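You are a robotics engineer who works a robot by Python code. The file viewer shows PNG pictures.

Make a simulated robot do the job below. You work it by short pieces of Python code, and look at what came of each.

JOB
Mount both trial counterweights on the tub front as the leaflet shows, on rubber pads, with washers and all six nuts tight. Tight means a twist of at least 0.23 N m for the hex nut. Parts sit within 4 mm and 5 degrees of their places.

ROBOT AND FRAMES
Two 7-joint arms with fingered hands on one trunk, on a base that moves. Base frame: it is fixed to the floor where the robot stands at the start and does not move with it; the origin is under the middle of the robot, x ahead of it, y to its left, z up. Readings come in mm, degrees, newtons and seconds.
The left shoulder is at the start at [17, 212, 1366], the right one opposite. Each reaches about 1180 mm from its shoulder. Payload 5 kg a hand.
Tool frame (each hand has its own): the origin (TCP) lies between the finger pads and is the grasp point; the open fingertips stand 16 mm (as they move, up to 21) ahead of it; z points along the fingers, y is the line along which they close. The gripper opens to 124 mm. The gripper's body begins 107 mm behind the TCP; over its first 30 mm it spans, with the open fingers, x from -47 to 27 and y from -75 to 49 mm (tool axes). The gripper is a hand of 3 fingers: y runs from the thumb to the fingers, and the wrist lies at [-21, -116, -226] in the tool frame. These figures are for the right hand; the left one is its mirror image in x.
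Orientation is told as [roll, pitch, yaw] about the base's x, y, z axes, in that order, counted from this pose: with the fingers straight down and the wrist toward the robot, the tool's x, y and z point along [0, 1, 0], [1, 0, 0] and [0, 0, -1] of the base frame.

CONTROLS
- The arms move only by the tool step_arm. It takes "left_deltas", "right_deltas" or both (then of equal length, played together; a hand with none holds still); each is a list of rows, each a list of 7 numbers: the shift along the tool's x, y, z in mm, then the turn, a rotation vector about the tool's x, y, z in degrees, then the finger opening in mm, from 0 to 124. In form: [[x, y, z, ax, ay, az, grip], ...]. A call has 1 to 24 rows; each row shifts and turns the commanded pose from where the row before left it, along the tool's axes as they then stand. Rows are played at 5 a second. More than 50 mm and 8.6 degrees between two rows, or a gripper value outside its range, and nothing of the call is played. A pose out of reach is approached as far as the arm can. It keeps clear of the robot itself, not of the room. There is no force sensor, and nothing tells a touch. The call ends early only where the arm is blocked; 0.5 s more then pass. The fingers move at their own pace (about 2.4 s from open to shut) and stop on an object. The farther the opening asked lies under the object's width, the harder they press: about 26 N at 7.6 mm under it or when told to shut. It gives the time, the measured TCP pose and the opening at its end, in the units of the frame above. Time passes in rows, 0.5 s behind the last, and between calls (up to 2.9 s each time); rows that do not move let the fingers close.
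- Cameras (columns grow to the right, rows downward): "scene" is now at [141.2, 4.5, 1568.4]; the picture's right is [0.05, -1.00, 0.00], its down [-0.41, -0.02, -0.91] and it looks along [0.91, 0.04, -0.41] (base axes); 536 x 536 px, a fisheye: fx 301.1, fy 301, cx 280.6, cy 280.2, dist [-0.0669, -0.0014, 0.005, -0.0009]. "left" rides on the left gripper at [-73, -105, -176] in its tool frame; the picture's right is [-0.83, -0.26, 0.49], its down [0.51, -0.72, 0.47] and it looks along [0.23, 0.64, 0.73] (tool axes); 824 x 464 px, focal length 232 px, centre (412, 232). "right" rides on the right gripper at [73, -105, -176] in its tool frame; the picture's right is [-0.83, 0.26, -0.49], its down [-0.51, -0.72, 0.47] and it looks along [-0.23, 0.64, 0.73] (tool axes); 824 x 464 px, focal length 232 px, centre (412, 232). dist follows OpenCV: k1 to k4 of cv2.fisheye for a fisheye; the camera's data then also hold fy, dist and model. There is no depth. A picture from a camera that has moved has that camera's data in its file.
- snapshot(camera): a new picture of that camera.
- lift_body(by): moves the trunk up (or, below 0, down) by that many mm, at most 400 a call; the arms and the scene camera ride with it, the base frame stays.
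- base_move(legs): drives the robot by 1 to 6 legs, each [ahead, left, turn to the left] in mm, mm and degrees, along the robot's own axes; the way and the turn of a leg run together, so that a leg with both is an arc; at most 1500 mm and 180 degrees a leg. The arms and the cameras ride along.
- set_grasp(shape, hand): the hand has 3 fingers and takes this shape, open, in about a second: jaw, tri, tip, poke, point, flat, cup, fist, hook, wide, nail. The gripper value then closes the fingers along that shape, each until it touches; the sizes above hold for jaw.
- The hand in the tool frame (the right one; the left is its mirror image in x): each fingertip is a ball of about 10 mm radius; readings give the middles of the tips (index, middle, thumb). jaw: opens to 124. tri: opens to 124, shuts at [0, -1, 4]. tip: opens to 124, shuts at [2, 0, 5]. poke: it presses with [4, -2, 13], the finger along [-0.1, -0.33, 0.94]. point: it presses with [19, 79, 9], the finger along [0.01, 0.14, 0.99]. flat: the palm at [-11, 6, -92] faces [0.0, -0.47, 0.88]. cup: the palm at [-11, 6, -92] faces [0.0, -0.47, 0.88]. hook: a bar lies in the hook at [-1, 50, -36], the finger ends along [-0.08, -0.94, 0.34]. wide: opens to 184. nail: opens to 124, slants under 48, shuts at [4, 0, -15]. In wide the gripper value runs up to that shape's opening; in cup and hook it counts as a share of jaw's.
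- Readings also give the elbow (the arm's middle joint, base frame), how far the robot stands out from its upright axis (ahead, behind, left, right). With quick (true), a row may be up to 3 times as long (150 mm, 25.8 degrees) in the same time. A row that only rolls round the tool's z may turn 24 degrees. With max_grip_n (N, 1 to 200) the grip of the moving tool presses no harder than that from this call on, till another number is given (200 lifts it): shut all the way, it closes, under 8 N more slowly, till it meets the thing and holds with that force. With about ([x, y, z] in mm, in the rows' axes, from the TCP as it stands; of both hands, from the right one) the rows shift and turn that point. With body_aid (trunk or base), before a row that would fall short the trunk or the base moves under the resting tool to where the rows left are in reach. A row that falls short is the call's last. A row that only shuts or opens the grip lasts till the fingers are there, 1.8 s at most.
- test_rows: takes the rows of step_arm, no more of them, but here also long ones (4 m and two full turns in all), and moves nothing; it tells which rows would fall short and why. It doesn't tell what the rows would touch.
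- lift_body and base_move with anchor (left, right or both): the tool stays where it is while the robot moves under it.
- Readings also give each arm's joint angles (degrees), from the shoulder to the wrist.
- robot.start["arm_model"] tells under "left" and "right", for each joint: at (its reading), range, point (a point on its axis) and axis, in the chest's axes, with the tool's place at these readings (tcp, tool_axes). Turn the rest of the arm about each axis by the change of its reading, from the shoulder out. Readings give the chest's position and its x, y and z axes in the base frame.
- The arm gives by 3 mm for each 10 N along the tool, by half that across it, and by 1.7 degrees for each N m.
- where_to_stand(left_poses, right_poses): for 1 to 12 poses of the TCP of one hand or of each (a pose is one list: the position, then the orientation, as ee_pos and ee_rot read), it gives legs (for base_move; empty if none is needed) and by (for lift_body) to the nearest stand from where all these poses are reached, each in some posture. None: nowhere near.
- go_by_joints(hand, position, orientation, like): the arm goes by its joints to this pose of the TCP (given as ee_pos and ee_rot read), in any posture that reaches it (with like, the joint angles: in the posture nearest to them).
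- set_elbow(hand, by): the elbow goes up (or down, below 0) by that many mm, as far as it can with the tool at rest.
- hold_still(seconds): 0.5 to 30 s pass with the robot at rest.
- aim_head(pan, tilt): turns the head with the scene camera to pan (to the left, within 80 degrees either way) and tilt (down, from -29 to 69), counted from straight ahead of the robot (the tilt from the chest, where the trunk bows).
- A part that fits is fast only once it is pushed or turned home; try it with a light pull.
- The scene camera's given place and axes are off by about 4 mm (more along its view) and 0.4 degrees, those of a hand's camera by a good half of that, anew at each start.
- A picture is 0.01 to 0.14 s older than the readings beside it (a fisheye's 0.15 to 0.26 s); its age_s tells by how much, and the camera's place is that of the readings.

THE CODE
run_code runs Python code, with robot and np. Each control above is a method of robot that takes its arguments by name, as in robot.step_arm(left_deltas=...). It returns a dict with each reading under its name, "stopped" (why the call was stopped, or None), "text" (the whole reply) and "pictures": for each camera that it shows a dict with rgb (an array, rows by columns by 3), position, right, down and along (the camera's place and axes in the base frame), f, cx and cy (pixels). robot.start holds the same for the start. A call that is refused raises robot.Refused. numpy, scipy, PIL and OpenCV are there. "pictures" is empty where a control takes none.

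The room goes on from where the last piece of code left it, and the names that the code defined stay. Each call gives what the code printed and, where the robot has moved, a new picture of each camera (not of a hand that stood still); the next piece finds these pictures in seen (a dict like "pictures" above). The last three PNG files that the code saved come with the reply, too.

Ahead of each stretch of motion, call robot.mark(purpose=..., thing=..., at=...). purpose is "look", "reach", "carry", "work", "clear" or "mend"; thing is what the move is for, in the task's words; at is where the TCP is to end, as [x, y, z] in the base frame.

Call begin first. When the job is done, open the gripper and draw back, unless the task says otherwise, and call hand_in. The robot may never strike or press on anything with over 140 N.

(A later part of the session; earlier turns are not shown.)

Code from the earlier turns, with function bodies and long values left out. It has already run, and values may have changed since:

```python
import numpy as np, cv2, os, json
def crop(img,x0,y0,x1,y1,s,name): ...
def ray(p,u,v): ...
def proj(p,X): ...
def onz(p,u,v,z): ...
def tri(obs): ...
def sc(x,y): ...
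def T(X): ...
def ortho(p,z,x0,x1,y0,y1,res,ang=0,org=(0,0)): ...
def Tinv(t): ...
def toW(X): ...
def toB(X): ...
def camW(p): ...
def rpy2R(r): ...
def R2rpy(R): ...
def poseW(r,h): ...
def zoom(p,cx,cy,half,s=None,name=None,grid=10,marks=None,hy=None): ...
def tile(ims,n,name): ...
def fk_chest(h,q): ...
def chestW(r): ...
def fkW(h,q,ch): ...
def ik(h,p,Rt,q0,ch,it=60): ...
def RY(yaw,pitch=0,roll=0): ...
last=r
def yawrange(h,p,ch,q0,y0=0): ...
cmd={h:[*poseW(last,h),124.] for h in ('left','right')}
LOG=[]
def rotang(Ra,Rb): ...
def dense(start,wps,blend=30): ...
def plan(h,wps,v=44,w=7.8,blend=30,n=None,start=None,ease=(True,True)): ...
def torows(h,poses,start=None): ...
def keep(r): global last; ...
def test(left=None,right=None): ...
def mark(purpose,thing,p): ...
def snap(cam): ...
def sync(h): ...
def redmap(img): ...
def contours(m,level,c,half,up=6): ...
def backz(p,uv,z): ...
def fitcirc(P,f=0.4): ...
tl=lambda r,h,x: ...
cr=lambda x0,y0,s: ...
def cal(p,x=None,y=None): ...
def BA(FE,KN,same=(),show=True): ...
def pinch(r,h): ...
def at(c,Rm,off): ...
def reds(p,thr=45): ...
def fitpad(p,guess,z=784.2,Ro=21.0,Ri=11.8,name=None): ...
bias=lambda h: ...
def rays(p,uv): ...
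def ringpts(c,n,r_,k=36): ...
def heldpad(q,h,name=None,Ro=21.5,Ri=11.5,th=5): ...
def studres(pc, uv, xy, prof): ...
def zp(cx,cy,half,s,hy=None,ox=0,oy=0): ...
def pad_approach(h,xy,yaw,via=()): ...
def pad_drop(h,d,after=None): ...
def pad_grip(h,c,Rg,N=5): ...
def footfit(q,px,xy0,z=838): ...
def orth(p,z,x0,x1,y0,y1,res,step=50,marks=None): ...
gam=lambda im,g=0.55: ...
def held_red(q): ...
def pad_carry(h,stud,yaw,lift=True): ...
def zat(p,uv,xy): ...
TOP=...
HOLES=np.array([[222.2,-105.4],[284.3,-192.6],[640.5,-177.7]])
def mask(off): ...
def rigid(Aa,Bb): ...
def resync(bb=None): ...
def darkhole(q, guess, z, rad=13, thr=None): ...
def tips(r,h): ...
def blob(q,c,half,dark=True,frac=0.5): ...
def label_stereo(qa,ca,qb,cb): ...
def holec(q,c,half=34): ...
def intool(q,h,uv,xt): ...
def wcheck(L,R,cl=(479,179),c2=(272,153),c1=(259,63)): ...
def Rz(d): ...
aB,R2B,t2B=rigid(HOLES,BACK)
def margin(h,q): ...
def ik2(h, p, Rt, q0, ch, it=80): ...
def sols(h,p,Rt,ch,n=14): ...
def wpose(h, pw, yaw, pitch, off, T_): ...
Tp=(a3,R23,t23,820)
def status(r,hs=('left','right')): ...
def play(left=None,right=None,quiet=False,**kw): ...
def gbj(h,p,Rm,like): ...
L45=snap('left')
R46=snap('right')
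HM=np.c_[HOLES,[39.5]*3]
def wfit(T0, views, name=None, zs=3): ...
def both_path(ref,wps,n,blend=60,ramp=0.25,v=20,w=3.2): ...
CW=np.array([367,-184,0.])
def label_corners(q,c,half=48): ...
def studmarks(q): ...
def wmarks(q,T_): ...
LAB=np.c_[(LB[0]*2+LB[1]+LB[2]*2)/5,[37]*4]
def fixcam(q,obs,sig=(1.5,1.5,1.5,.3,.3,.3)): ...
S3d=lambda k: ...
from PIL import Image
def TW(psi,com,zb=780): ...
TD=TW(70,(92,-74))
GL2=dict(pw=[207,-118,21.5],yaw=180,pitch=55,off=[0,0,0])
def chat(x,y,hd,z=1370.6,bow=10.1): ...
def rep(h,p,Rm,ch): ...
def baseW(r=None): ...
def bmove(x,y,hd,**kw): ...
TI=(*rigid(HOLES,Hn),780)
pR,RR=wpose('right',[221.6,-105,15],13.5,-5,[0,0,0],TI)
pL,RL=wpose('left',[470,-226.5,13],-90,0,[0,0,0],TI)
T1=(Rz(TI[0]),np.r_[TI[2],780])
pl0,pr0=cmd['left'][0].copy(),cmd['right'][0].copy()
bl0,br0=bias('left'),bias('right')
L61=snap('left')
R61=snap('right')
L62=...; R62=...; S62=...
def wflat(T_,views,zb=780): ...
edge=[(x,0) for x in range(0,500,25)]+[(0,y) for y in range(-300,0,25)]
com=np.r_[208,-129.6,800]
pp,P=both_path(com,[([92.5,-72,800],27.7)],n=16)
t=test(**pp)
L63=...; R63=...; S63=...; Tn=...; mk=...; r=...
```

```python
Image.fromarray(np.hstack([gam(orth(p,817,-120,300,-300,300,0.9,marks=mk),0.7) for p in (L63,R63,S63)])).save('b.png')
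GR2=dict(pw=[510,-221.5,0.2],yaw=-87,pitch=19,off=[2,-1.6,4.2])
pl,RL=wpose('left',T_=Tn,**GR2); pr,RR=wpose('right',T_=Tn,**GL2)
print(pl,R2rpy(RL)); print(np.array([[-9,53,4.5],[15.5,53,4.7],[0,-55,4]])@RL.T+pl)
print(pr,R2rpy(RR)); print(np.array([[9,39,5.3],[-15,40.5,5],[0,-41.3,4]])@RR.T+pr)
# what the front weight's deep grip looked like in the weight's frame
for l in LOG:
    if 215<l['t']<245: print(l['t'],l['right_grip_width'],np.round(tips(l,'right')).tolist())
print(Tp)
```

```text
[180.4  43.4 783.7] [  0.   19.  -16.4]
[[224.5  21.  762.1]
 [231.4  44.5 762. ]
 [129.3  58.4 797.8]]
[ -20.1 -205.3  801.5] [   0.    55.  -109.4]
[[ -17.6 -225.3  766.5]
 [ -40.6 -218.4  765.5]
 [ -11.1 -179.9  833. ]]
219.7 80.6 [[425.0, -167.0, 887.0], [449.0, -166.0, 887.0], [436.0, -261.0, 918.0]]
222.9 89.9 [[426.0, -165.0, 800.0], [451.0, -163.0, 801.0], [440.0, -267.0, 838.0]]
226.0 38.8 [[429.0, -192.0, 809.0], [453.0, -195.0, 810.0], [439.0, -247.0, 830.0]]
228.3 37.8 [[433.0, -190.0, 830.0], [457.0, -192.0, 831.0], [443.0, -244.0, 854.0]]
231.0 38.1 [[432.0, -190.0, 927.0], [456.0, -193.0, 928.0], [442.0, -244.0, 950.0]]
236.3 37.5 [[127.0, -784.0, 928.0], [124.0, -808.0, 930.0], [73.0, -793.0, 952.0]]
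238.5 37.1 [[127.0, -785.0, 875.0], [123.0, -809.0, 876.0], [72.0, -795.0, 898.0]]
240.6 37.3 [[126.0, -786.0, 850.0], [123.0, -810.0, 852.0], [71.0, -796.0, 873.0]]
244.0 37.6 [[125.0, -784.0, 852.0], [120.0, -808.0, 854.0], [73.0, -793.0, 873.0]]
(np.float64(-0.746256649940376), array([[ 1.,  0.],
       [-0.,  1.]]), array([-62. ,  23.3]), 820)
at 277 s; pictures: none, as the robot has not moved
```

```python
im=np.hstack([gam(orth(p,817,-120,300,-300,280,1.0,marks=mk),0.7) for p in (L63,R63,S63)]); print(im.shape,im.dtype)
Image.fromarray(im).save('a.png')
```

```text
(420, 1740, 3) uint8
at 277 s; pictures: a.png
```

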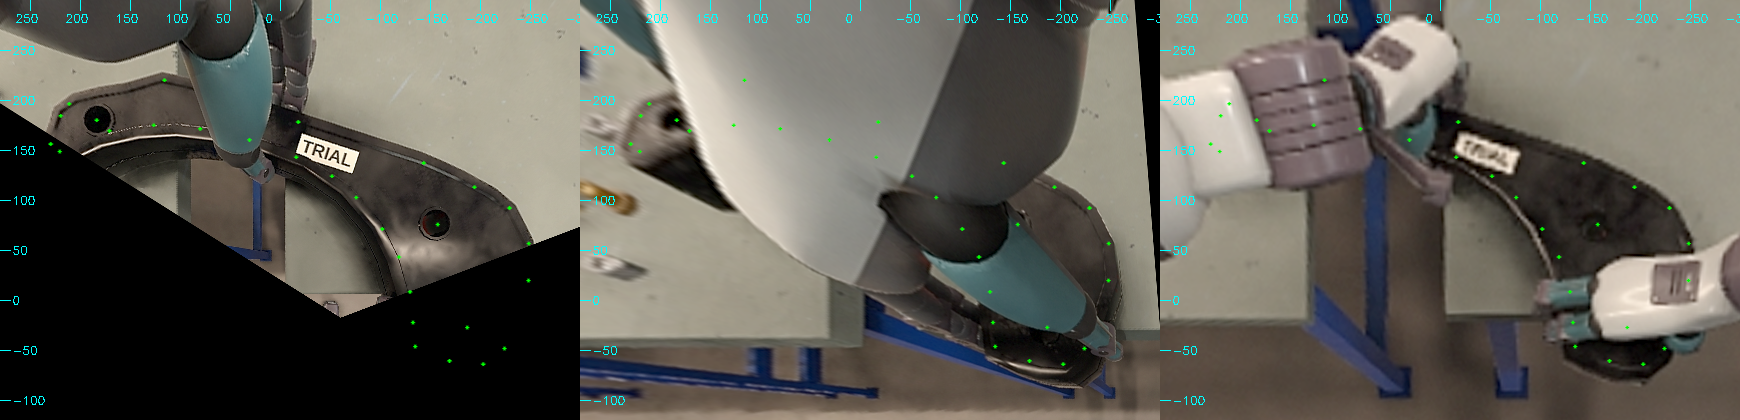

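```python
GR2=dict(pw=[509,-221,0.2],yaw=-87.5,pitch=19,off=[2,-1.6,4.2])
plg,RL=wpose('left',T_=Tn,**GR2)
mark('reach','second trial counterweight',plg)
p0,R0=cmd['left'][0].copy(),cmd['left'][1]
path=[[p0,R0,72]]+plan('left',[(np.r_[plg[:2]+[-3,0],805],RY(-18,4),88),(plg,RL,88)],n=9,blend=12)
for x in path[1:]: x[2]=88
print(np.round([np.array([-9,53,4.5])@x[1].T+x[0] for x in path]).tolist())
r=play(left=path); print(tips(r,'left')); print(r['right_grip_width'],bias('right'))
L64=snap('left'); R64=snap('right')
T64=wflat(Tn,[(L64,[1,2],True)])
tile([gam(zoom(L64,410,270,110,4)),gam(zoom(R64,450,300,110,4))],2,'a.png')
```

```text
[[212.0, -19.0, 798.0], [213.0, -16.0, 798.0], [213.0, -11.0, 798.0], [213.0, -5.0, 797.0], [215.0, 4.0, 792.0], [218.0, 8.0, 784.0], [220.0, 12.0, 777.0], [222.0, 16.0, 770.0], [223.0, 18.0, 765.0], [224.0, 20.0, 762.0]]
t281.6 left p [177.9  43.2 783.5] rpy [  0.1  19.  -17.1] dp [-1.7  0.6 -0.2] dr [-6.31, 1.95, -19.68] g 88.2 tips [[-9.5, 53.7, 5.3], [15.6, 54.9, 5.0], [0.1, -56.2, 4.8]]
[[210.5   4.1 763.2]
 [226.3  23.4 760.2]
 [134.7  77.3 796.1]]
116.0 [ 1.6 -1.5  2.5]
psi 70.38 com [94.8, -77.0] res [[-1.1, -3.9], [1.4, 4.8], [-0.2, -0.9]]
at 282 s; pictures: scene, left, a.png
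```

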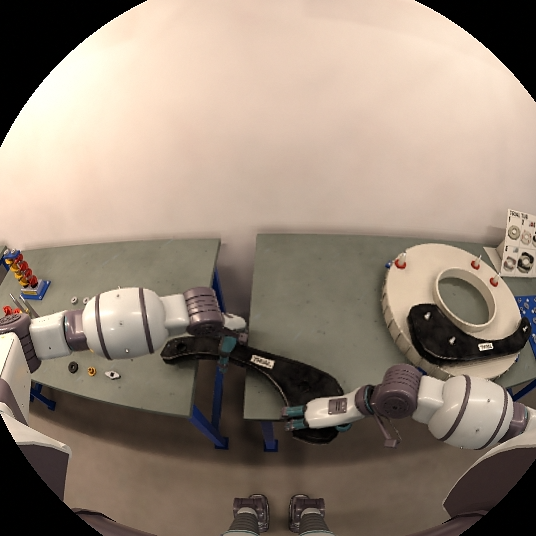

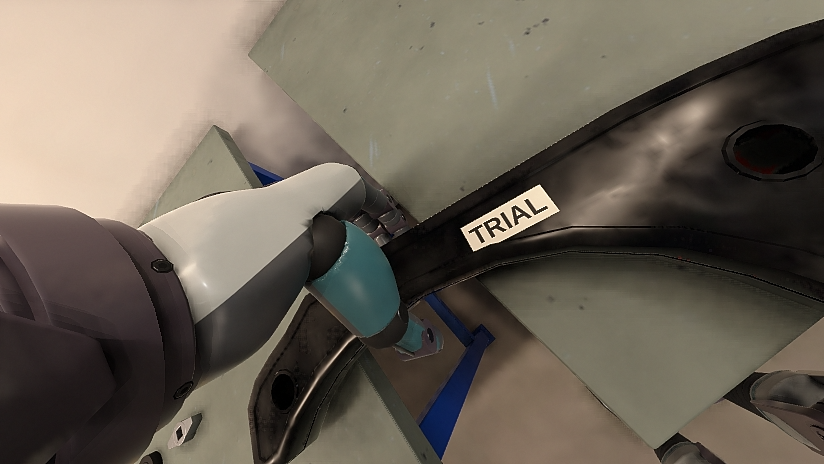

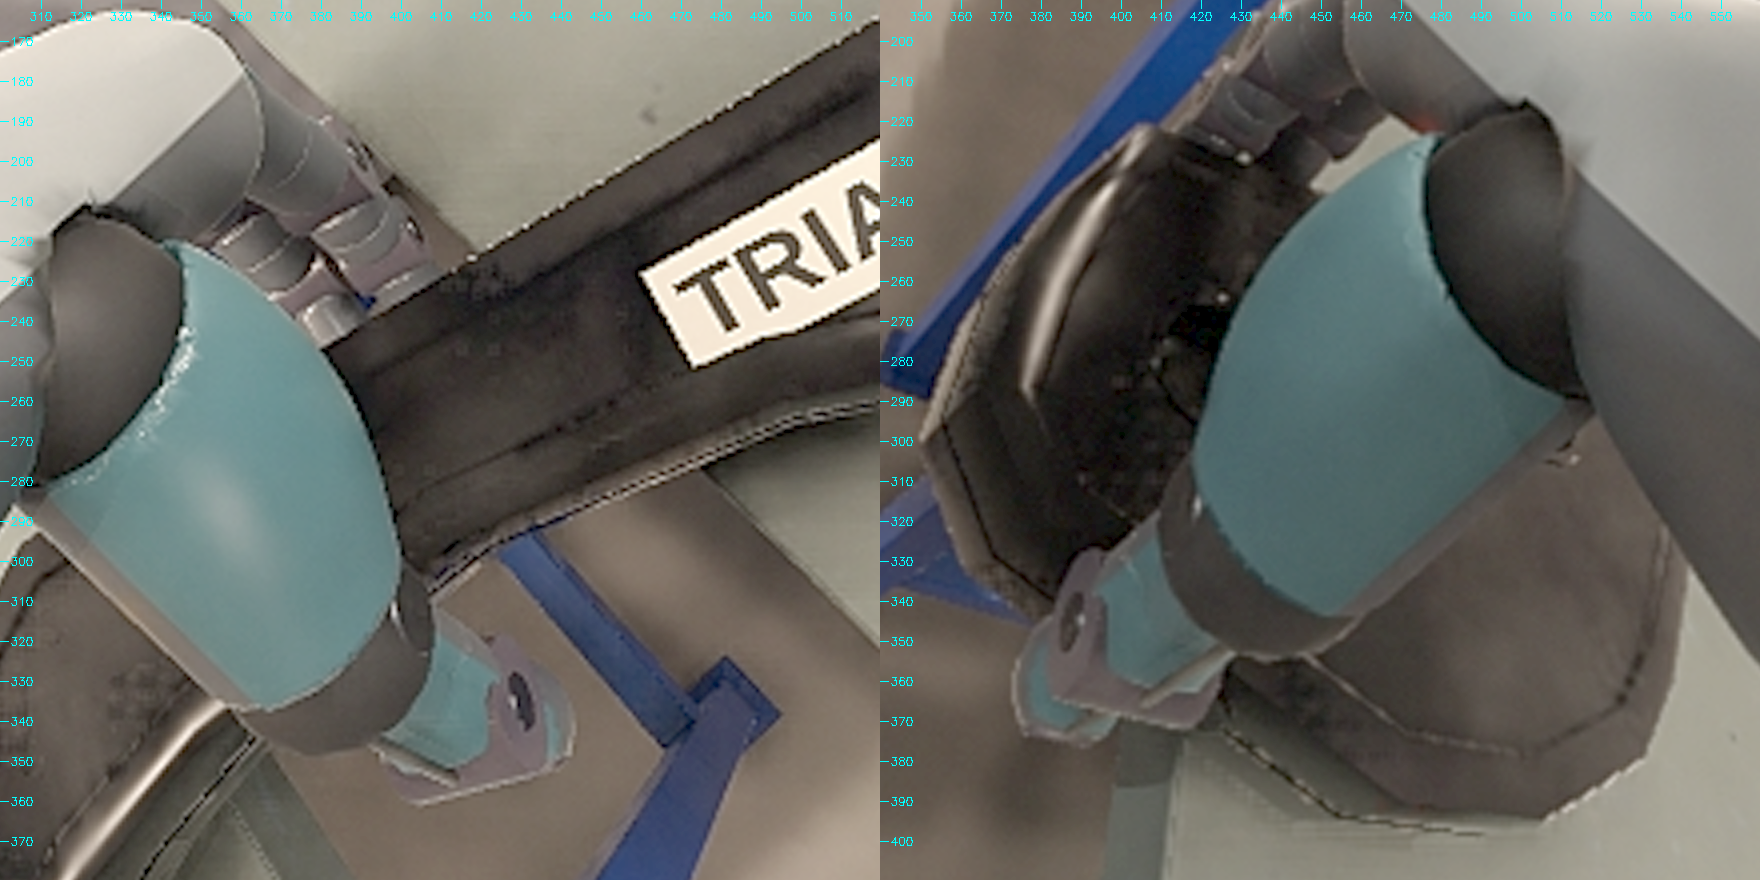

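```python
R0=np.array([[0,1,0],[1,0,0],[0,0,-1.]]).T
status(last); print(tips(last,'left'))
import types,builtins
used=set()
def names(co):
    s=set(co.co_names)
    for c in co.co_consts:
        if isinstance(c,types.CodeType): s|=names(c)
    return s
for f in ['toW','toB','camW','rpy2R','R2rpy','poseW','zoom','tile','fk_chest','chestW','fkW','ik','RY','dense','plan','torows','status','_status','keep','play','test','mark','snap','sync','backz','fitcirc','cal','pinch','at','bias','rays','ringpts','orth','ortho','gam','rigid','resync','darkhole','tips','blob','label_corners','intool','Rz','both_path','margin','ik2','sols','wpose','gbj','wfit','wmarks','fixcam','S3d','studmarks','proj','ray','onz','tri','contours','zp','studres']:
    used|=names(globals()[f].__code__)
PROT=sorted(n for n in used if n in globals() and not callable(globals()[n]) and not isinstance(globals()[n],types.ModuleType)); print(PROT)
```

```text
t281.6 left p [177.9  43.2 783.5] rpy [  0.1  19.  -17.1] dp [-1.7  0.6 -0.2] dr [0.09, -0.03, -0.22] g 88.2 tips [[-9.5, 53.7, 5.3], [15.6, 54.9, 5.0], [0.1, -56.2, 4.8]]
t281.6 right p [ -34.4 -183.9  808.5] rpy [-0.2 -4.3 83. ] dp [ 1.6 -1.5  2.5] dr [-0.72, -0.11, 0.06] g 116.0 tips [[8.1, 69.4, 3.1], [-16.1, 75.9, 1.6], [-1.9, -65.3, 3.8]]
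[[222.   19.7 761. ]
 [230.5  43.3 760.9]
 [125.6  59.4 797.3]]
['AM', 'CAL', 'HM', 'HOLES', 'LAB', 'LOG', 'OW', 'PICS', 'R0', 'RW', 'STUD', 'TOP', 'c_', 'cmd', 'last', 'rng', 'robot', 'x']
at 282 s; pictures: none, as the robot has not moved
```

```python
bl0=bias('left')
r=play(left=[[plg,RL,0]],max_grip_n=200); print(tips(r,'left'),bias('left')-bl0)
L65=snap('left'); T65=wflat(Tn,[(L65,[1,2],True)])
w2=lambda X,T_:np.c_[(np.array(X)[:,:2]-T_[2])@T_[1],np.array(X)[:,2]-T_[3]]
print('left tips in the weight frame',w2(tips(r,'left'),T65)); print('right tips',w2(tips(r,'right'),T65))
prg,RR=wpose('right',T_=T65,**GL2); u=RR[:,1].copy(); u[2]=0; u/=np.linalg.norm(u); print(prg,u)
ppre=prg+35*u+[0,0,-2.5]
# simulate the arm along the planned path for the base 110 mm farther back
def simpath(h,path,ch,q0=None):
    q=np.array(last[h+'_joint angles'] if q0 is None else q0); out=[]
    for p,Rm,_ in path:
        q,e=ik2(h,p,Rm,q,ch,it=25); out.append(np.r_[q,e])
    return np.array(out)
ch=chat(-450,-92,0)
st=[np.array([-146,-200,880.]),RY(83,-4),150]
path=plan('right',[(np.array([-60,-280,880.]),RY(-15,15),74),(ppre+[-5,-15,50],RY(-109.4,52),74),(ppre,RR,74)],start=st,blend=40)
print(len(path)); print(np.round(simpath('right',path,ch)[::3]))
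```

```text
t283.8 left p [178.1  43.1 782.2] rpy [  0.2  19.  -17. ] dp [-1.5  0.6 -1.5] dr [0.18, -0.06, -0.16] g 42.8 tips [[-7.9, 28.5, 5.0], [15.0, 25.9, 4.3], [0.2, -33.6, 2.7]]
[[200.   28.2 768.2]
 [204.6  50.7 769.8]
 [146.9  52.9 790.6]] [ 0.2 -0.1 -1.3]
psi 70.45 com [95.2, -75.1] res [[-1.1, -3.7], [1.3, 4.3], [-0.2, -0.6]]
left tips in the weight frame [[ 499.4 -248.2  -11.8]
 [ 522.2 -245.   -10.2]
 [ 504.9 -189.9   10.6]]
right tips [[ 287.3  -75.2   30.7]
 [ 298.7  -97.4   32.7]
 [ 157.6 -114.2   19.9]]
[ -20.5 -203.8  801.5] [-0.3 -0.9  0. ]
28
[[ 20.  63. -49. 138.  60. -50. -21.   0.]
 [ 15.  62. -44. 140.  44. -54.   6.   0.]
 [ 13.  59. -40. 142.  32. -64.  30.   0.]
 [ 14.  55. -39. 141.  25. -79.  50.   0.]
 [ 18.  53. -41. 139.  25. -89.  71.   0.]
 [ 23.  54. -44. 137.  32. -93.  94.   0.]
 [ 27.  56. -47. 134.  40. -91. 117.   0.]
 [ 25.  58. -47. 133.  46. -85. 137.   0.]
 [ 15.  54. -37. 131.  48. -82. 152.   0.]
 [  3.  42. -25. 126.  43. -81. 150.   0.]]
at 284 s; pictures: scene, left
```

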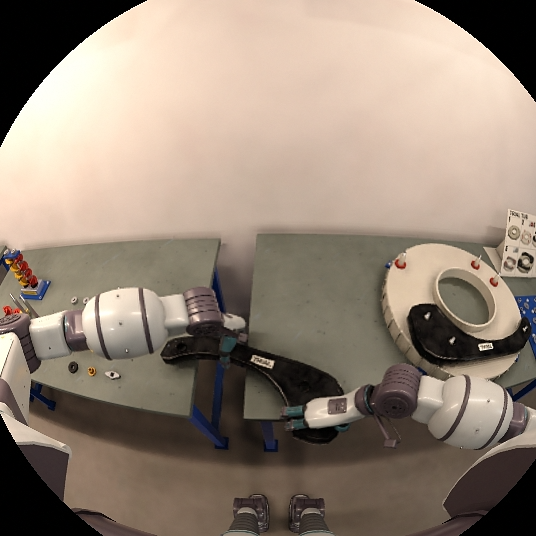

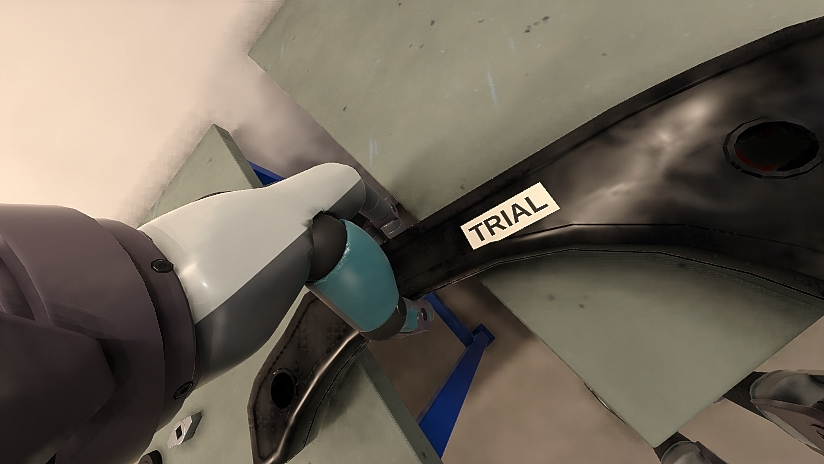

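```python
for l in LOG:
    if 224<l['t']<232:
        p,Rm=poseW(l,'right'); print(l['t'],w2([p],Tp),l['right_fingertips'],l['right_grip_width']); 
        if l['t']<227: print(w2(tips(l,'right'),Tp))
p,Rm=poseW(last,'left'); print(w2([p],T65),last['left_fingertips'])
tile([gam(zoom(L65,410,260,70,6)),gam(zoom(R46,414,260,70,6))],2,'a.png')
```

```text
226.0 [[ 502.6 -232.1    1.6]] [[8.1, 26.6, 4.0], [-16.3, 22.8, 4.4], [-0.1, -32.9, 2.7]] 38.8
[[ 493.4 -208.7  -10.9]
 [ 518.  -211.3  -10.1]
 [ 504.2 -264.     9.8]]
228.3 [[ 506.4 -230.9   24.7]] [[7.5, 28.3, 5.3], [-16.5, 24.7, 5.0], [-0.9, -30.8, 1.7]] 37.8
231.0 [[ 505.7 -231.3  121.3]] [[7.5, 28.3, 5.3], [-16.5, 24.7, 5.0], [-0.9, -30.8, 1.7]] 38.1
[[ 506.1 -222.6    2.2]] [[-7.9, 28.5, 5.0], [15.0, 25.9, 4.3], [0.2, -33.6, 2.7]]
at 284 s; pictures: a.png
```

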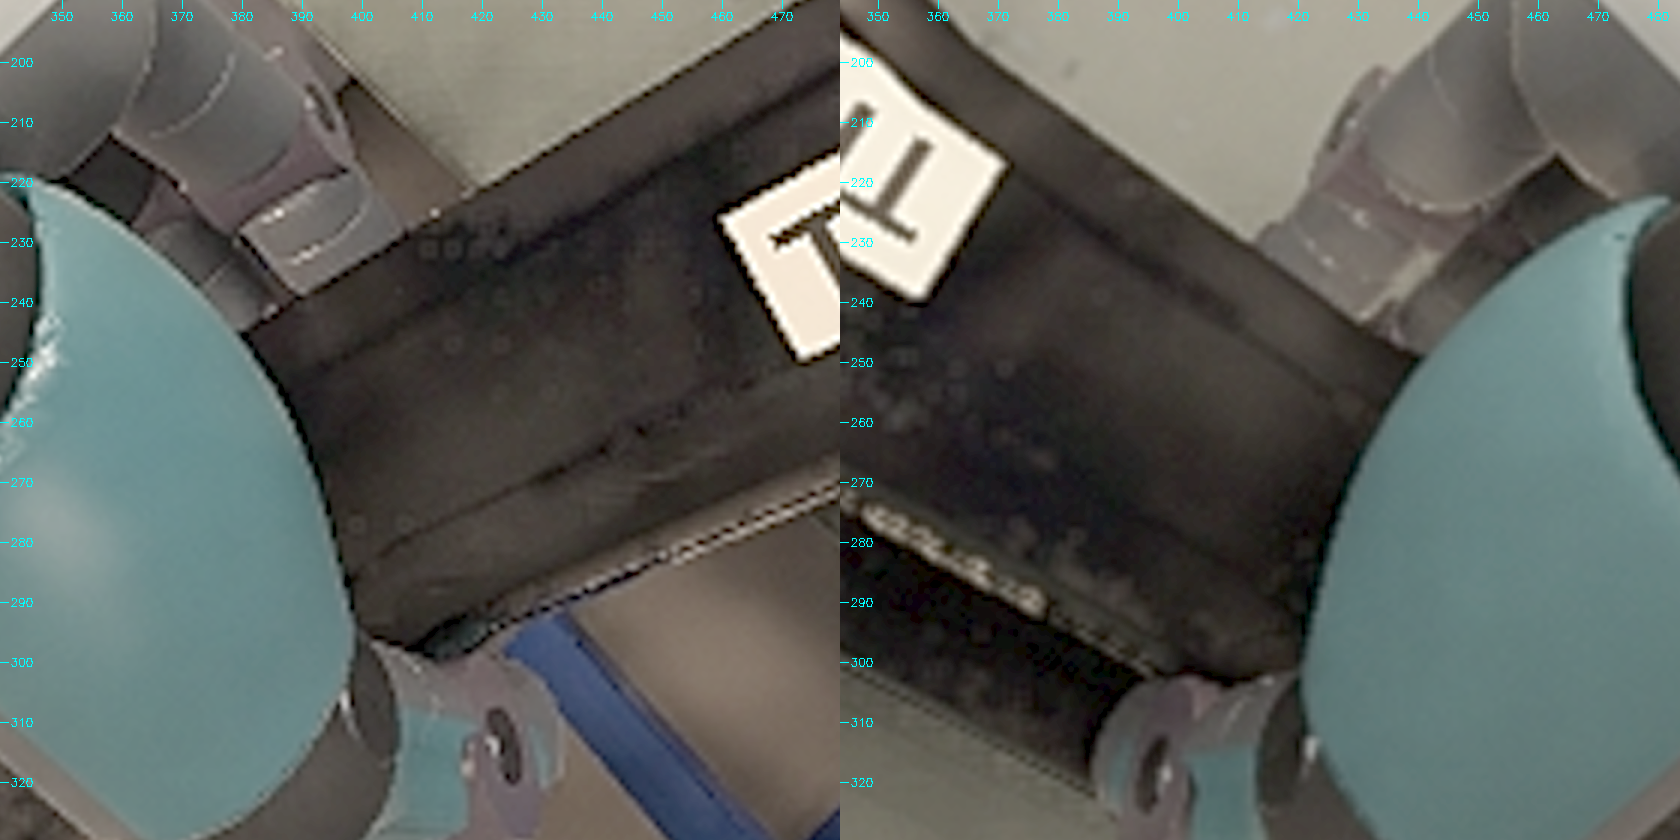

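```python
st=[cmd['right'][0].copy(),cmd['right'][1],156]
path=plan('right',[(st[0]+[0,0,65],RY(83,-4),156),(np.array([-10,-260,880.]),RY(-15,15),74),(ppre+[-5,-15,50],RY(-109.4,52),74),(ppre,RR,74),(prg,RR,60),(prg+[0,0,170],RR,60)],start=st,blend=20)
for bx,by in ((-450,-92),(-340,-345),(-380,-345),(-420,-345),(-380,-450),(-420,-250)):
    ch=chat(bx,by,0)
    q0,e=ik2('right',st[0],st[1],last['right_joint angles'],ch)
    Q=simpath('right',path,ch,q0); M=np.array([margin('right',q[:7]) for q in Q])
    ql,el=ik2('left',plg,RL,last['left_joint angles'],ch); ql2,el2=ik2('left',plg+[0,0,170],RL,ql,ch)
    print(bx,by,'err',Q[:,7].max().round(1),'min margins',M.min(0).round(),'hook',Q[-8,:7].round(),'lifted',Q[-1,:7].round(),'left',ql.round(),ql2.round())
```

```text
-450 -92 err 0.0 min margins [73. 61. 91.  5. 94. 13.  9.] hook [ 16.  54. -38. 130.  48. -80. 157.] lifted [  17.   40.  -23.  139.   53. -102.  163.] left [ 66.  41. -84.  96.  50. -63.  44.] [ 79.  46. -83. 107.  61. -74.  46.]
-340 -345 err 52.2 min margins [ 54.   8.  80.   4. 129.   1.  27.] hook [ -11.   -3.  -32.  133.   -5. -106.  130.] lifted [  -5.  -15.  -38.  140.  -12. -114.  134.] left [ 59.  70. -83. 106.  57. -48.  29.] [ 69.  78. -76. 117.  68. -62.  26.]
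-380 -345 err 37.9 min margins [ 66.  21.  59.   8. 125.   1.   2.] hook [   8.   14.  -44.  130.   14. -105.  155.] lifted [  19.    6.  -47.  136.   20. -114.  170.] left [ 61.  66. -83. 100.  60. -49.  26.] [ 71.  74. -76. 112.  70. -63.  24.]
-420 -345 err 22.2 min margins [ 71.  23.  58.  12. 121.   1.   1.] hook [  14.   15.  -44.  126.   19. -104.  157.] lifted [  24.    8.  -46.  132.   25. -114.  171.] left [ 63.  63. -82.  95.  63. -50.  22.] [ 73.  70. -77. 106.  71. -64.  22.]
-380 -450 err 30.9 min margins [ 67.   5.  53.  18. 121.   1.  11.] hook [   8.    1.  -49.  122.    4. -107.  154.] lifted [   4.  -18.  -45.  126.  -10. -114.  146.] left [ 61.  71. -83.  93.  71. -44.  10.] [ 70.  79. -75. 104.  78. -59.  10.]
-420 -250 err 4.3 min margins [ 70.  36.  67.   5. 114.   1.   2.] hook [ 13.  29. -41. 131.  29. -99. 158.] lifted [  22.   19.  -38.  139.   34. -114.  170.] left [ 63.  57. -83.  99.  56. -55.  33.] [ 75.  63. -79. 110.  66. -68.  33.]
at 284 s; pictures: none, as the robot has not moved
```

```python
for bx,by in ((-490,-92),(-500,-150),(-540,-92),(-540,-180)):
    ch=chat(bx,by,0)
    q0,e=ik2('right',st[0],st[1],last['right_joint angles'],ch)
    Q=simpath('right',path,ch,q0); M=np.array([margin('right',q[:7]) for q in Q])
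    ql,el=ik2('left',plg,RL,last['left_joint angles'],ch); ql2,el2=ik2('left',plg+[0,0,170],RL,ql,ch)
    print(bx,by,'err',Q[:,7].max().round(1),'min margins',M.min(0).round(),'hook',Q[-8,:7].round(),'lifted',Q[-1,:7].round(),'left',ql.round(),ql2.round())
    qf,e=ik2('right',prg,RR,[18,50,-45,126,-136,73,-16],ch); qf2,e2=ik2('right',prg+[0,0,170],RR,qf,ch); print('   flipped',qf.round(),qf2.round(),e,e2)
```

```text
-490 -92 err 0.0 min margins [80. 62. 89. 10. 91. 14. 10.] hook [ 24.  54. -43. 126.  52. -79. 156.] lifted [  23.   40.  -25.  134.   55. -101.  162.] left [ 67.  38. -83.  89.  53. -62.  40.] [ 80.  43. -83. 100.  63. -73.  42.]
   flipped [  30.   52.  -55.  121. -131.   70.  -15.] [  49.   59.  -59.  134. -116.   78.   -4.] 5.054038938406117e-13 5.015023207471125e-13
-500 -150 err 0.0 min margins [82. 53. 80. 12. 97.  9.  8.] hook [ 26.  46. -45. 125.  47. -85. 159.] lifted [  26.   32.  -29.  132.   49. -106.  164.] left [ 67.  42. -83.  88.  56. -59.  34.] [ 79.  48. -81.  99.  65. -71.  36.]
   flipped [  35.   46.  -60.  119. -133.   72.   -9.] [  57.   52.  -67.  132. -118.   79.    3.] 2.5932495222050585e-13 2.1099140465289043e-13
-540 -92 err 0.0 min margins [89. 63. 86. 16. 87. 17. 11.] hook [ 33.  53. -49. 120.  55. -77. 155.] lifted [ 30.  41. -29. 128.  57. -98. 161.] left [ 69.  34. -83.  80.  56. -60.  34.] [ 81.  40. -82.  92.  65. -71.  37.]
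   flipped [  35.   49.  -56.  115. -127.   70.  -18.] [  54.   57.  -61.  128. -113.   77.   -7.] 3.4116838032624204e-13 2.640616678037289e-13
-540 -180 err 0.0 min margins [88. 49. 76. 18. 96.  9.  8.] hook [ 33.  42. -49. 120.  48. -86. 160.] lifted [  31.   27.  -32.  126.   48. -106.  164.] left [ 69.  41. -82.  80.  60. -57.  27.] [ 80.  47. -81.  92.  67. -69.  30.]
   flipped [  41.   42.  -63.  114. -132.   72.   -9.] [  62.   47.  -71.  126. -117.   78.    3.] 9.568095506555438e-13 4.695786533097459e-13
at 284 s; pictures: none, as the robot has not moved
```

```python
mark('reach','second trial counterweight',prg)
r=play(right=[[cmd['right'][0],cmd['right'][1],156]]); print(tips(r,'right'))
bb={h:bias(h) for h in cmd}; c_before={h:[np.array(x).copy() for x in cmd[h]] for h in cmd}
r=bmove(-480,-94,-0.3,anchor='both'); status(r)
resync(); print(r['left_joint angles'],r['right_joint angles'],chestW(r)[0])
L66=snap('left'); R66=snap('right'); T66=wflat(T65,[(L66,[1,2],True)])
```

```text
t286.2 right p [ -35.  -181.4  805. ] rpy [-0.1 -5.  83. ] dp [ 1.  1. -1.] dr [-0.01, -0.1, 0.07] g 157.6 tips [[8.1, 87.0, -7.4], [-15.6, 87.8, -5.6], [0.1, -87.5, -7.0]]
[[ -32.5  -95.   819.9]
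 [  -8.9  -96.9  818.3]
 [ -45.8 -268.5  804.3]]
base [-478.4  -92.4    0.4] None
t289.6 left p [178.9  45.  780.7] rpy [  0.1  19.4 -16.5] dp [-0.7  2.4 -3. ] dr [0.21, 0.36, 0.37] g 37.9 tips [[-8.5, 27.7, 5.8], [15.0, 22.6, 4.8], [0.5, -30.5, 3.1]]
t289.6 right p [ -35.5 -182.3  804.1] rpy [ 0.  -5.  83.2] dp [ 0.5  0.1 -1.9] dr [-0.0, 0.0, 0.27] g 157.0 tips [[8.1, 87.0, -7.4], [-15.6, 87.8, -5.6], [0.1, -87.5, -7.0]]
[67.0, 39.2, -83.4, 90.6, 52.1, -62.2, 40.8] [31.2, 49.6, -52.1, 115.5, 71.7, -52.4, -40.2] [-479.1  -93.4 1370.5]
psi 69.92 com [97.5, -74.9] res [[-1.6, -5.1], [1.8, 5.9], [-0.1, -0.7]]
at 290 s; pictures: scene, right, left
```

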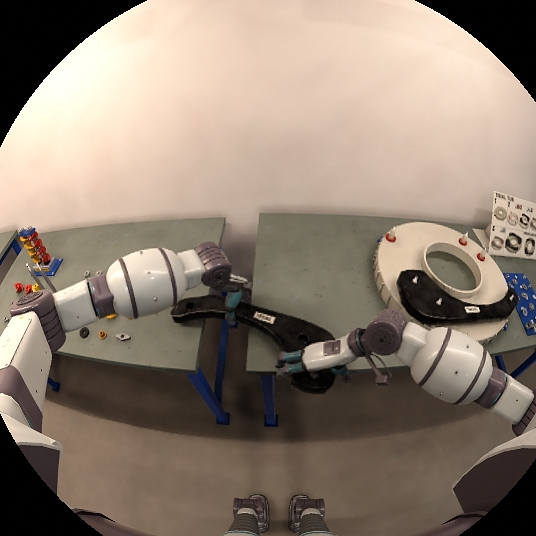

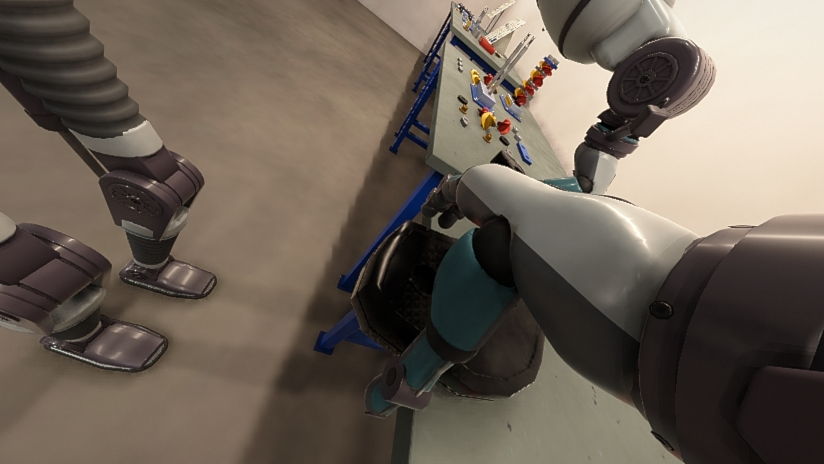

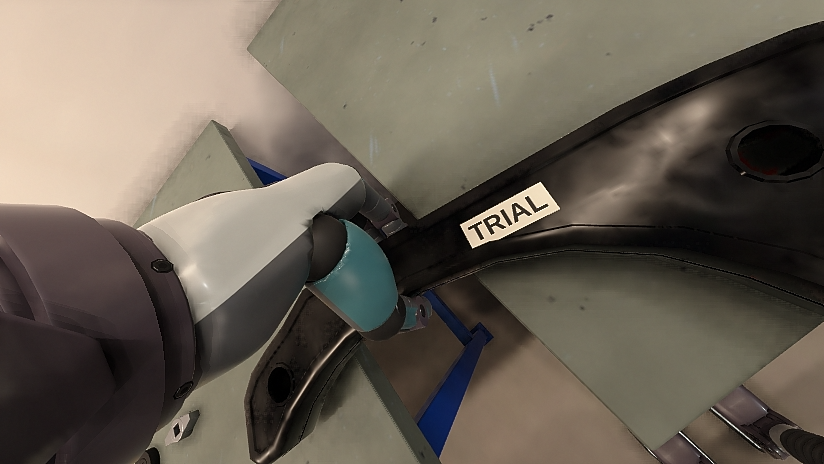

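```python
S66=snap('scene')
Tq=wfit((Rz(70),np.r_[T66[2],780]),[(L66,[1,2],True),(S66,[1,2],False)])
print(Tq[0]@CW+Tq[1])
T66b=TW(70,(96,-77))
out=np.array([[172,-92],[172,-120],[172,-150],[172,-178],[188,-70],[228,-60],[268,-62],[186,-210],[218,-239]],float)
mk3=lambda T_,z:np.c_[out@T_[1].T+T_[2],[z]*len(out)]
ims=[gam(zoom(R66,450,300,110,4,marks=proj(cal(R66),np.vstack([mk3(T66b,783),mk3(T66b,812)])))),gam(zoom(S66,312,365,55,8,marks=proj(cal(S66),np.vstack([mk3(T66b,783),mk3(T66b,812)]))))]
tile(ims,2,'a.png')
prg,RR=wpose('right',T_=T66b,**GL2); u=RR[:,1].copy(); u[2]=0; u/=np.linalg.norm(u); ppre=prg+35*u+[0,0,-2.5]
st=cmd['right']
path=plan('right',[(st[0]+[0,0,65],RY(80,-4),156),(np.array([-15,-255,885.]),RY(-15,15),74),(ppre+12*u+[0,0,55],RY(-110,50),74),(ppre,RR,74)],blend=20,w=8.3)
t=test(right=path)
```

```text
fit res [-0.1, -0.5, -0.4, -0.4, -0.3, 0.1, -0.0, -0.0, 0.4, 0.6, 0.1, 0.9, 0.2, 1.1, 0.2, 1.1]
holes (underside) [[-24.7, -183.8, 772.5], [78.6, -155.5, 774.4], [187.0, 184.1, 775.3]] rpy [-1.1 -0.2 69.9]
[ 98.9 -74.9 774.5]
28 rows: every row is in reach
right fingertips at the last pose, as now bent (base frame): [[708.0, -353.0, 732.0], [686.0, -362.0, 731.0], [665.0, -263.0, 876.0]]
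at 290 s; pictures: scene, a.png
```

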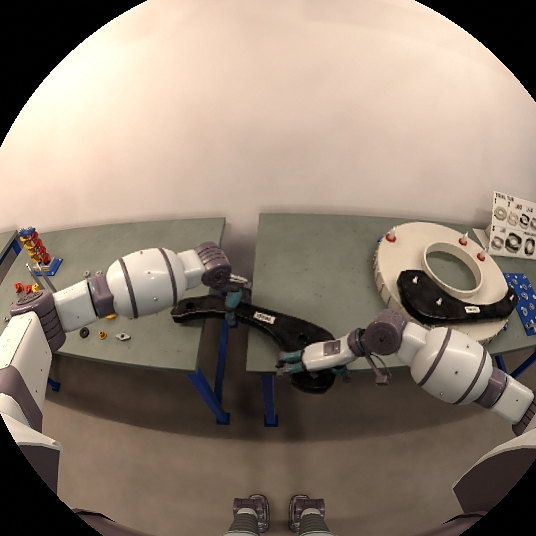

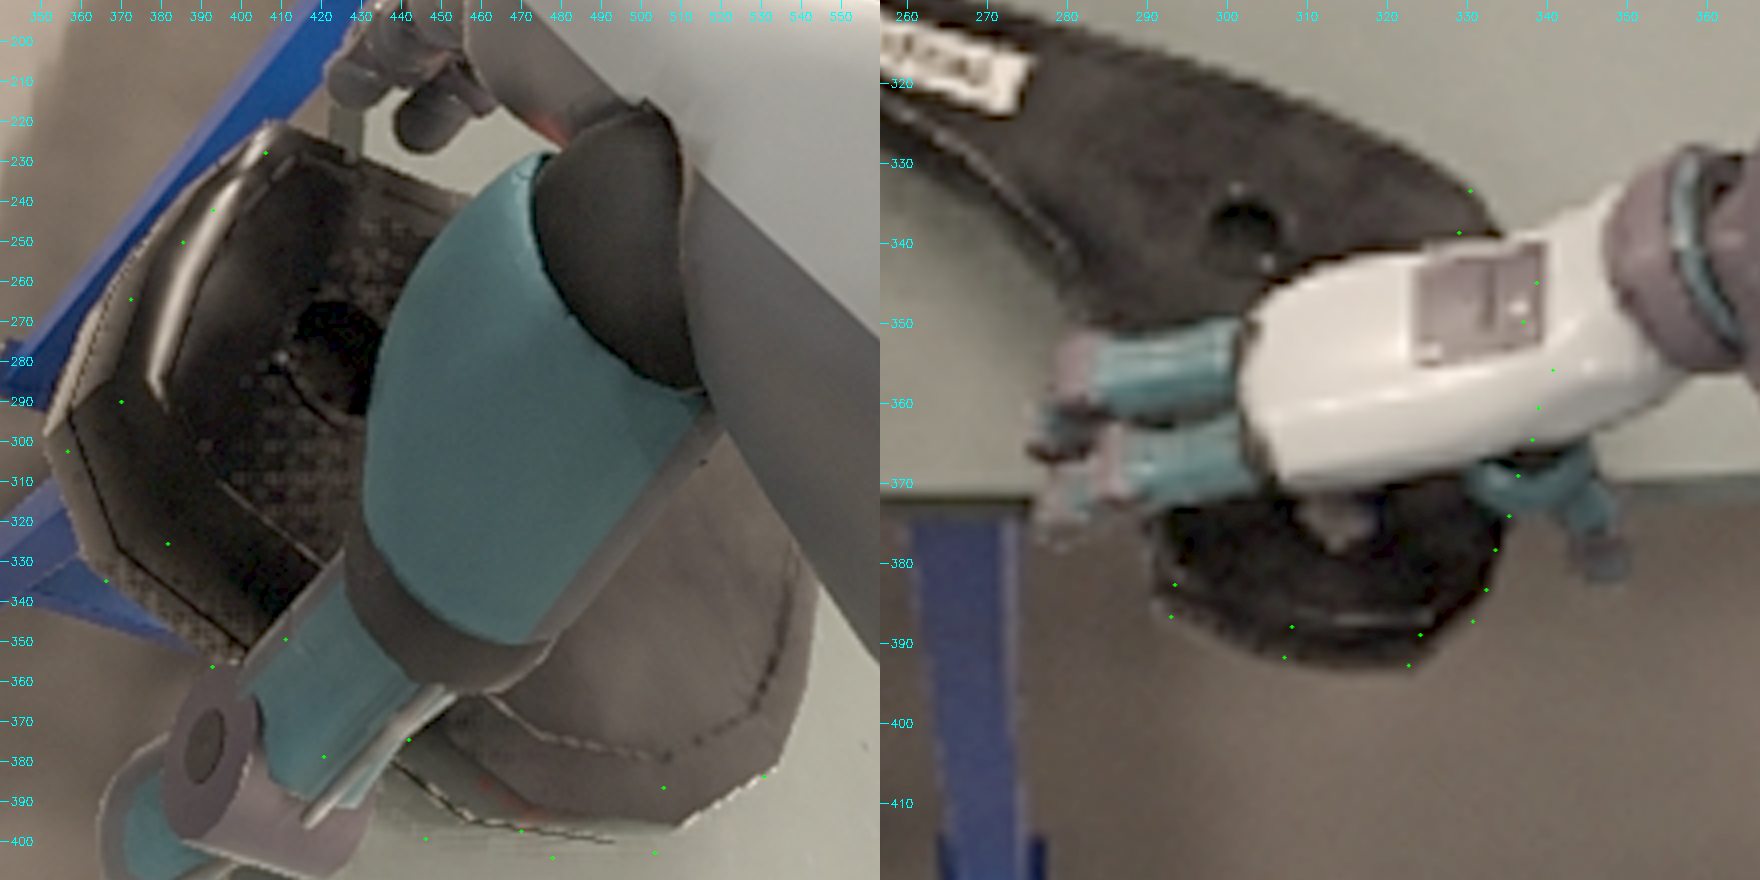

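```python
T66b=TW(70,(96,-75))
prg,RR=wpose('right',T_=T66b,**GL2); u=RR[:,1].copy(); u[2]=0; u/=np.linalg.norm(u); ppre=prg+35*u+[0,0,-2.5]
st=cmd['right']
path=plan('right',[(st[0]+[0,0,65],RY(80,-4),156),(np.array([-15,-255,885.]),RY(-15,15),74),(ppre+12*u+[0,0,55],RY(-110,50),74),(ppre,RR,74)],blend=20,w=8.3)
r=play(right=path); print(r['right_joint angles'],chestW(r)[0]); status(r,['left'])
print(w2(tips(r,'right'),T66b))
R67=snap('right')
tile([gam(zoom(R67,404,260,110,4,marks=proj(cal(R67),np.vstack([mk3(T66b,783),mk3(T66b,812),ringpts(np.r_[T66b[1]@HOLES[0]+T66b[2],819],np.array([0,0,1.]),13,12),ringpts(np.r_[T66b[1]@HOLES[1]+T66b[2],819],np.array([0,0,1.]),13,12)])))),gam(zoom(L45,420,260,110,4))],2,'a.png')
```

```text
t296.3 right p [ -32.2 -234.   799.4] rpy [   0.2   55.1 -109.7] dp [0.5 1.7 0.4] dr [0.06, -0.14, 0.14] g 75.4 tips [[7.9, 45.9, 4.9], [-14.7, 46.9, 4.8], [0.3, -47.5, 3.3]]
[0.9, 24.2, -11.3, 123.1, 35.5, -94.2, 135.5] [-478.9  -93.6 1370.1]
t296.3 left p [179.1  43.3 780.2] rpy [  0.3  19.6 -16.2] dp [ 0.3 -1.7 -0.5] dr [0.24, 0.14, 0.23] g 38.0 tips [[-7.6, 26.8, 3.5], [15.2, 21.9, 3.7], [0.5, -30.5, 3.1]]
[[ 151.5 -125.9  -21. ]
 [ 150.8 -103.3  -21.8]
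 [ 203.7 -118.1   56.5]]
at 296 s; pictures: scene, right, a.png
```

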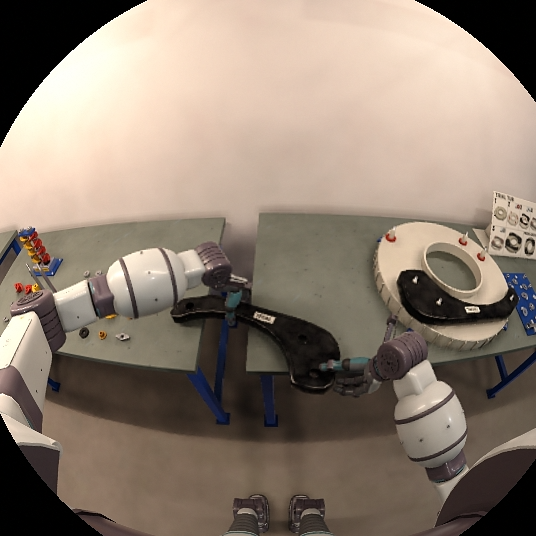

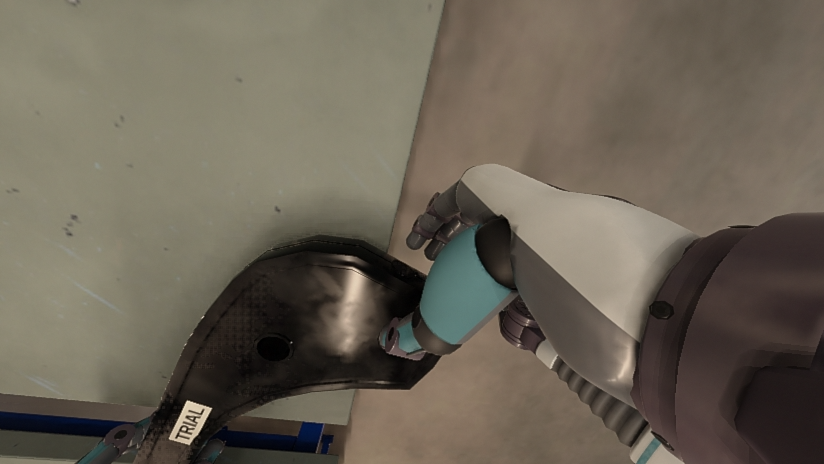

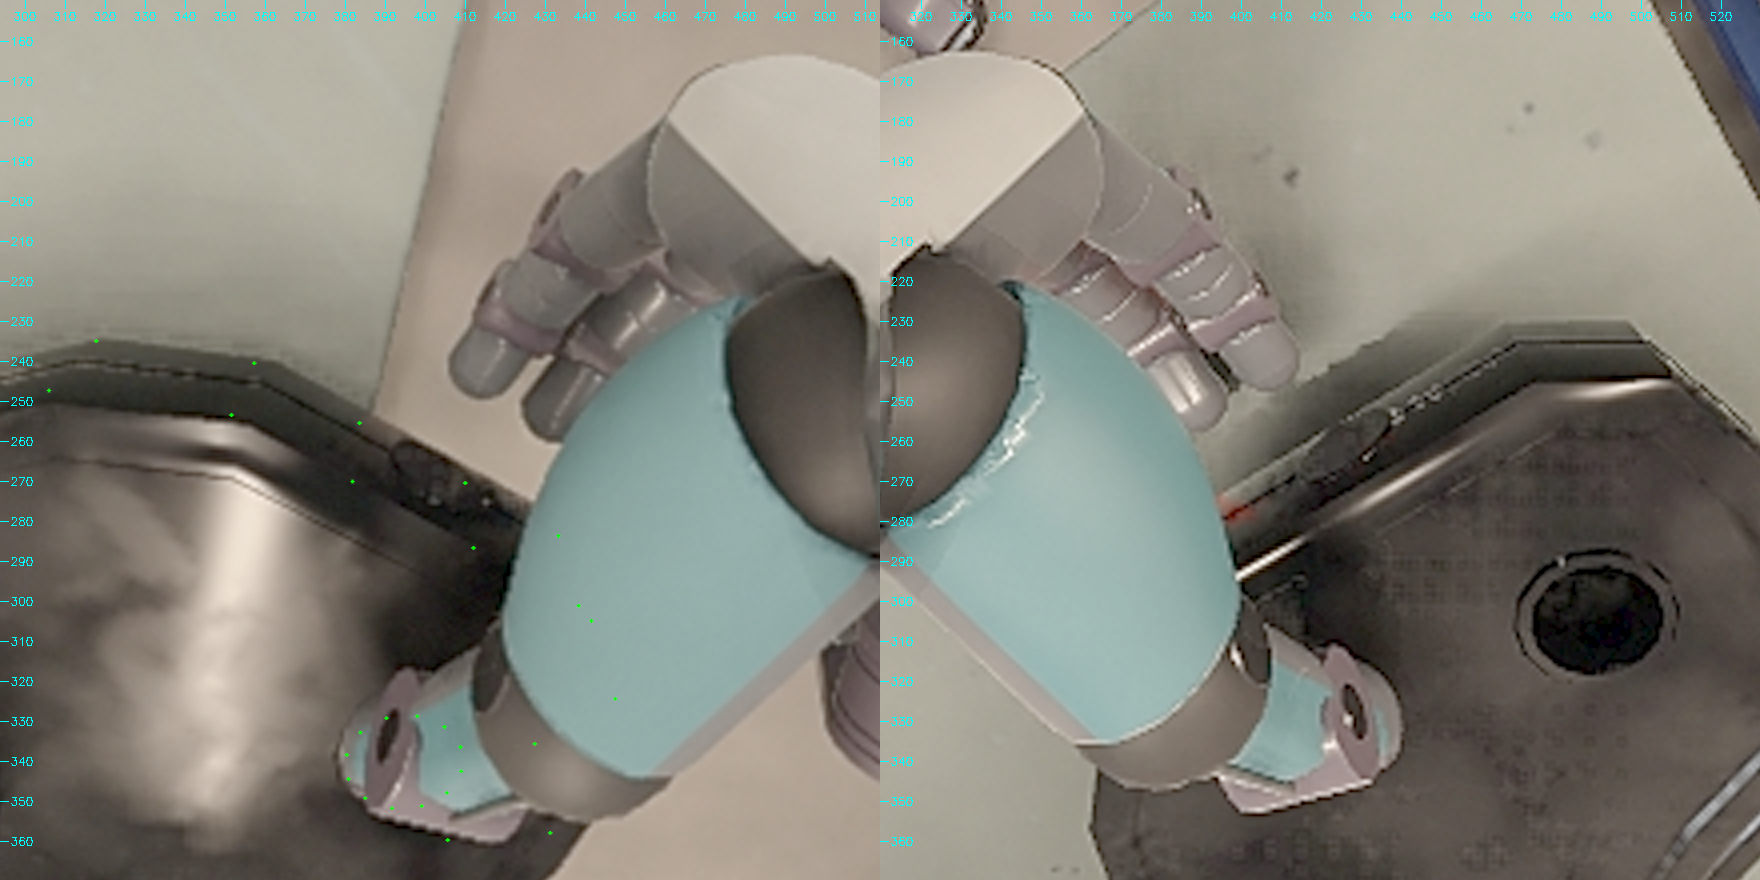

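```python
a_=prg+[-0.8,-1.0,-2.5]
pr=plan('right',[(a_,RR,74)],n=6)+[[a_+[0,0,z],RR,60] for z in (1,2,2.5,2.5,2.5)]
r=play(right=pr,max_grip_n=200); print(w2(tips(r,'right'),T66b)); print(tips(r,'right'))
bl0,br0=bias('left'),bias('right')
L68=snap('left'); R68=snap('right')
pRf,_=wpose('right',T_=(aB,R2B,t2B,862),**GL2)
mark('carry','second trial counterweight',pRf)
pl0,RL=cmd['left'][0].copy(),cmd['left'][1]; pr0=cmd['right'][0].copy()
fs=(0.1,0.25,0.42,0.6,0.78,0.92,1,1)
r=play(left=[[pl0+[0,0,22*f],RL,0] for f in fs],right=[[pr0+[0,0,22*f],RR,60] for f in fs])
print('sag',bias('left')-bl0,bias('right')-br0, chestW(r)[0]); print(tips(r,'left')); print(tips(r,'right'))
L69=snap('left'); R69=snap('right')
T69=wfit((Rz(70),np.r_[T66b[2],792]),[(L69,[1,2],True),(R69,[1],True)])
tile([gam(p['rgb']) for p in (L68,R68,L69,R69)],2,'a.png')
```

```text
t299.4 right p [ -19.9 -202.   802.2] rpy [   0.3   55.1 -109.7] dp [1.6 1.8 0.7] dr [0.04, -0.2, 0.05] g 60.2 tips [[8.6, 39.5, 5.6], [-14.4, 40.5, 5.5], [-0.5, -40.8, 4.2]]
[[ 190.  -127.2  -13.4]
 [ 189.4 -104.3  -14.2]
 [ 234.8 -117.9   53.3]]
[[ -17.9 -221.9  766.6]
 [ -39.7 -214.7  765.8]
 [ -11.3 -176.6  833.3]]
t301.5 left p [181.7  44.9 802.6] rpy [  0.4  19.5 -16.3] dp [ 2.8 -0.1 -0.1] dr [0.3, 0.02, 0.1] g 37.9 tips [[-7.8, 29.2, 4.5], [15.4, 23.2, 3.9], [0.2, -28.4, 1.9]]
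t301.5 right p [ -18.6 -203.4  821.9] rpy [  -0.1   55.7 -110.1] dp [ 2.9  0.4 -1.6] dr [0.68, -0.19, -0.02] g 60.7 tips [[7.9, 40.9, 5.5], [-15.9, 38.8, 4.1], [-0.5, -40.8, 4.2]]
sag [2.6 1.6 0.5] [ 1.3 -1.4 -2.3] [-476.8  -93.3 1370.2]
[[204.5  30.1 788.6]
 [205.8  53.9 791.3]
 [155.5  52.8 810.3]]
[[ -17.5 -223.5  785. ]
 [ -39.9 -215.3  787.6]
 [ -10.  -178.4  853.2]]
fit res [-0.0, -0.8, -0.3, -0.3, -1.0, -0.2, -0.1, -0.6, 0.1, 0.4, -0.7, 0.7, 0.4, -0.0, 0.2, 0.3, 0.2, 0.2, 1.0, -0.3, 1.0, -0.2]
holes (underside) [[-23.1, -178.3, 788.6], [80.4, -151.7, 794.1], [194.5, 186.0, 799.2]] rpy [-2.9 -1.  68.9]
at 301 s; pictures: scene, right, left, a.png
```

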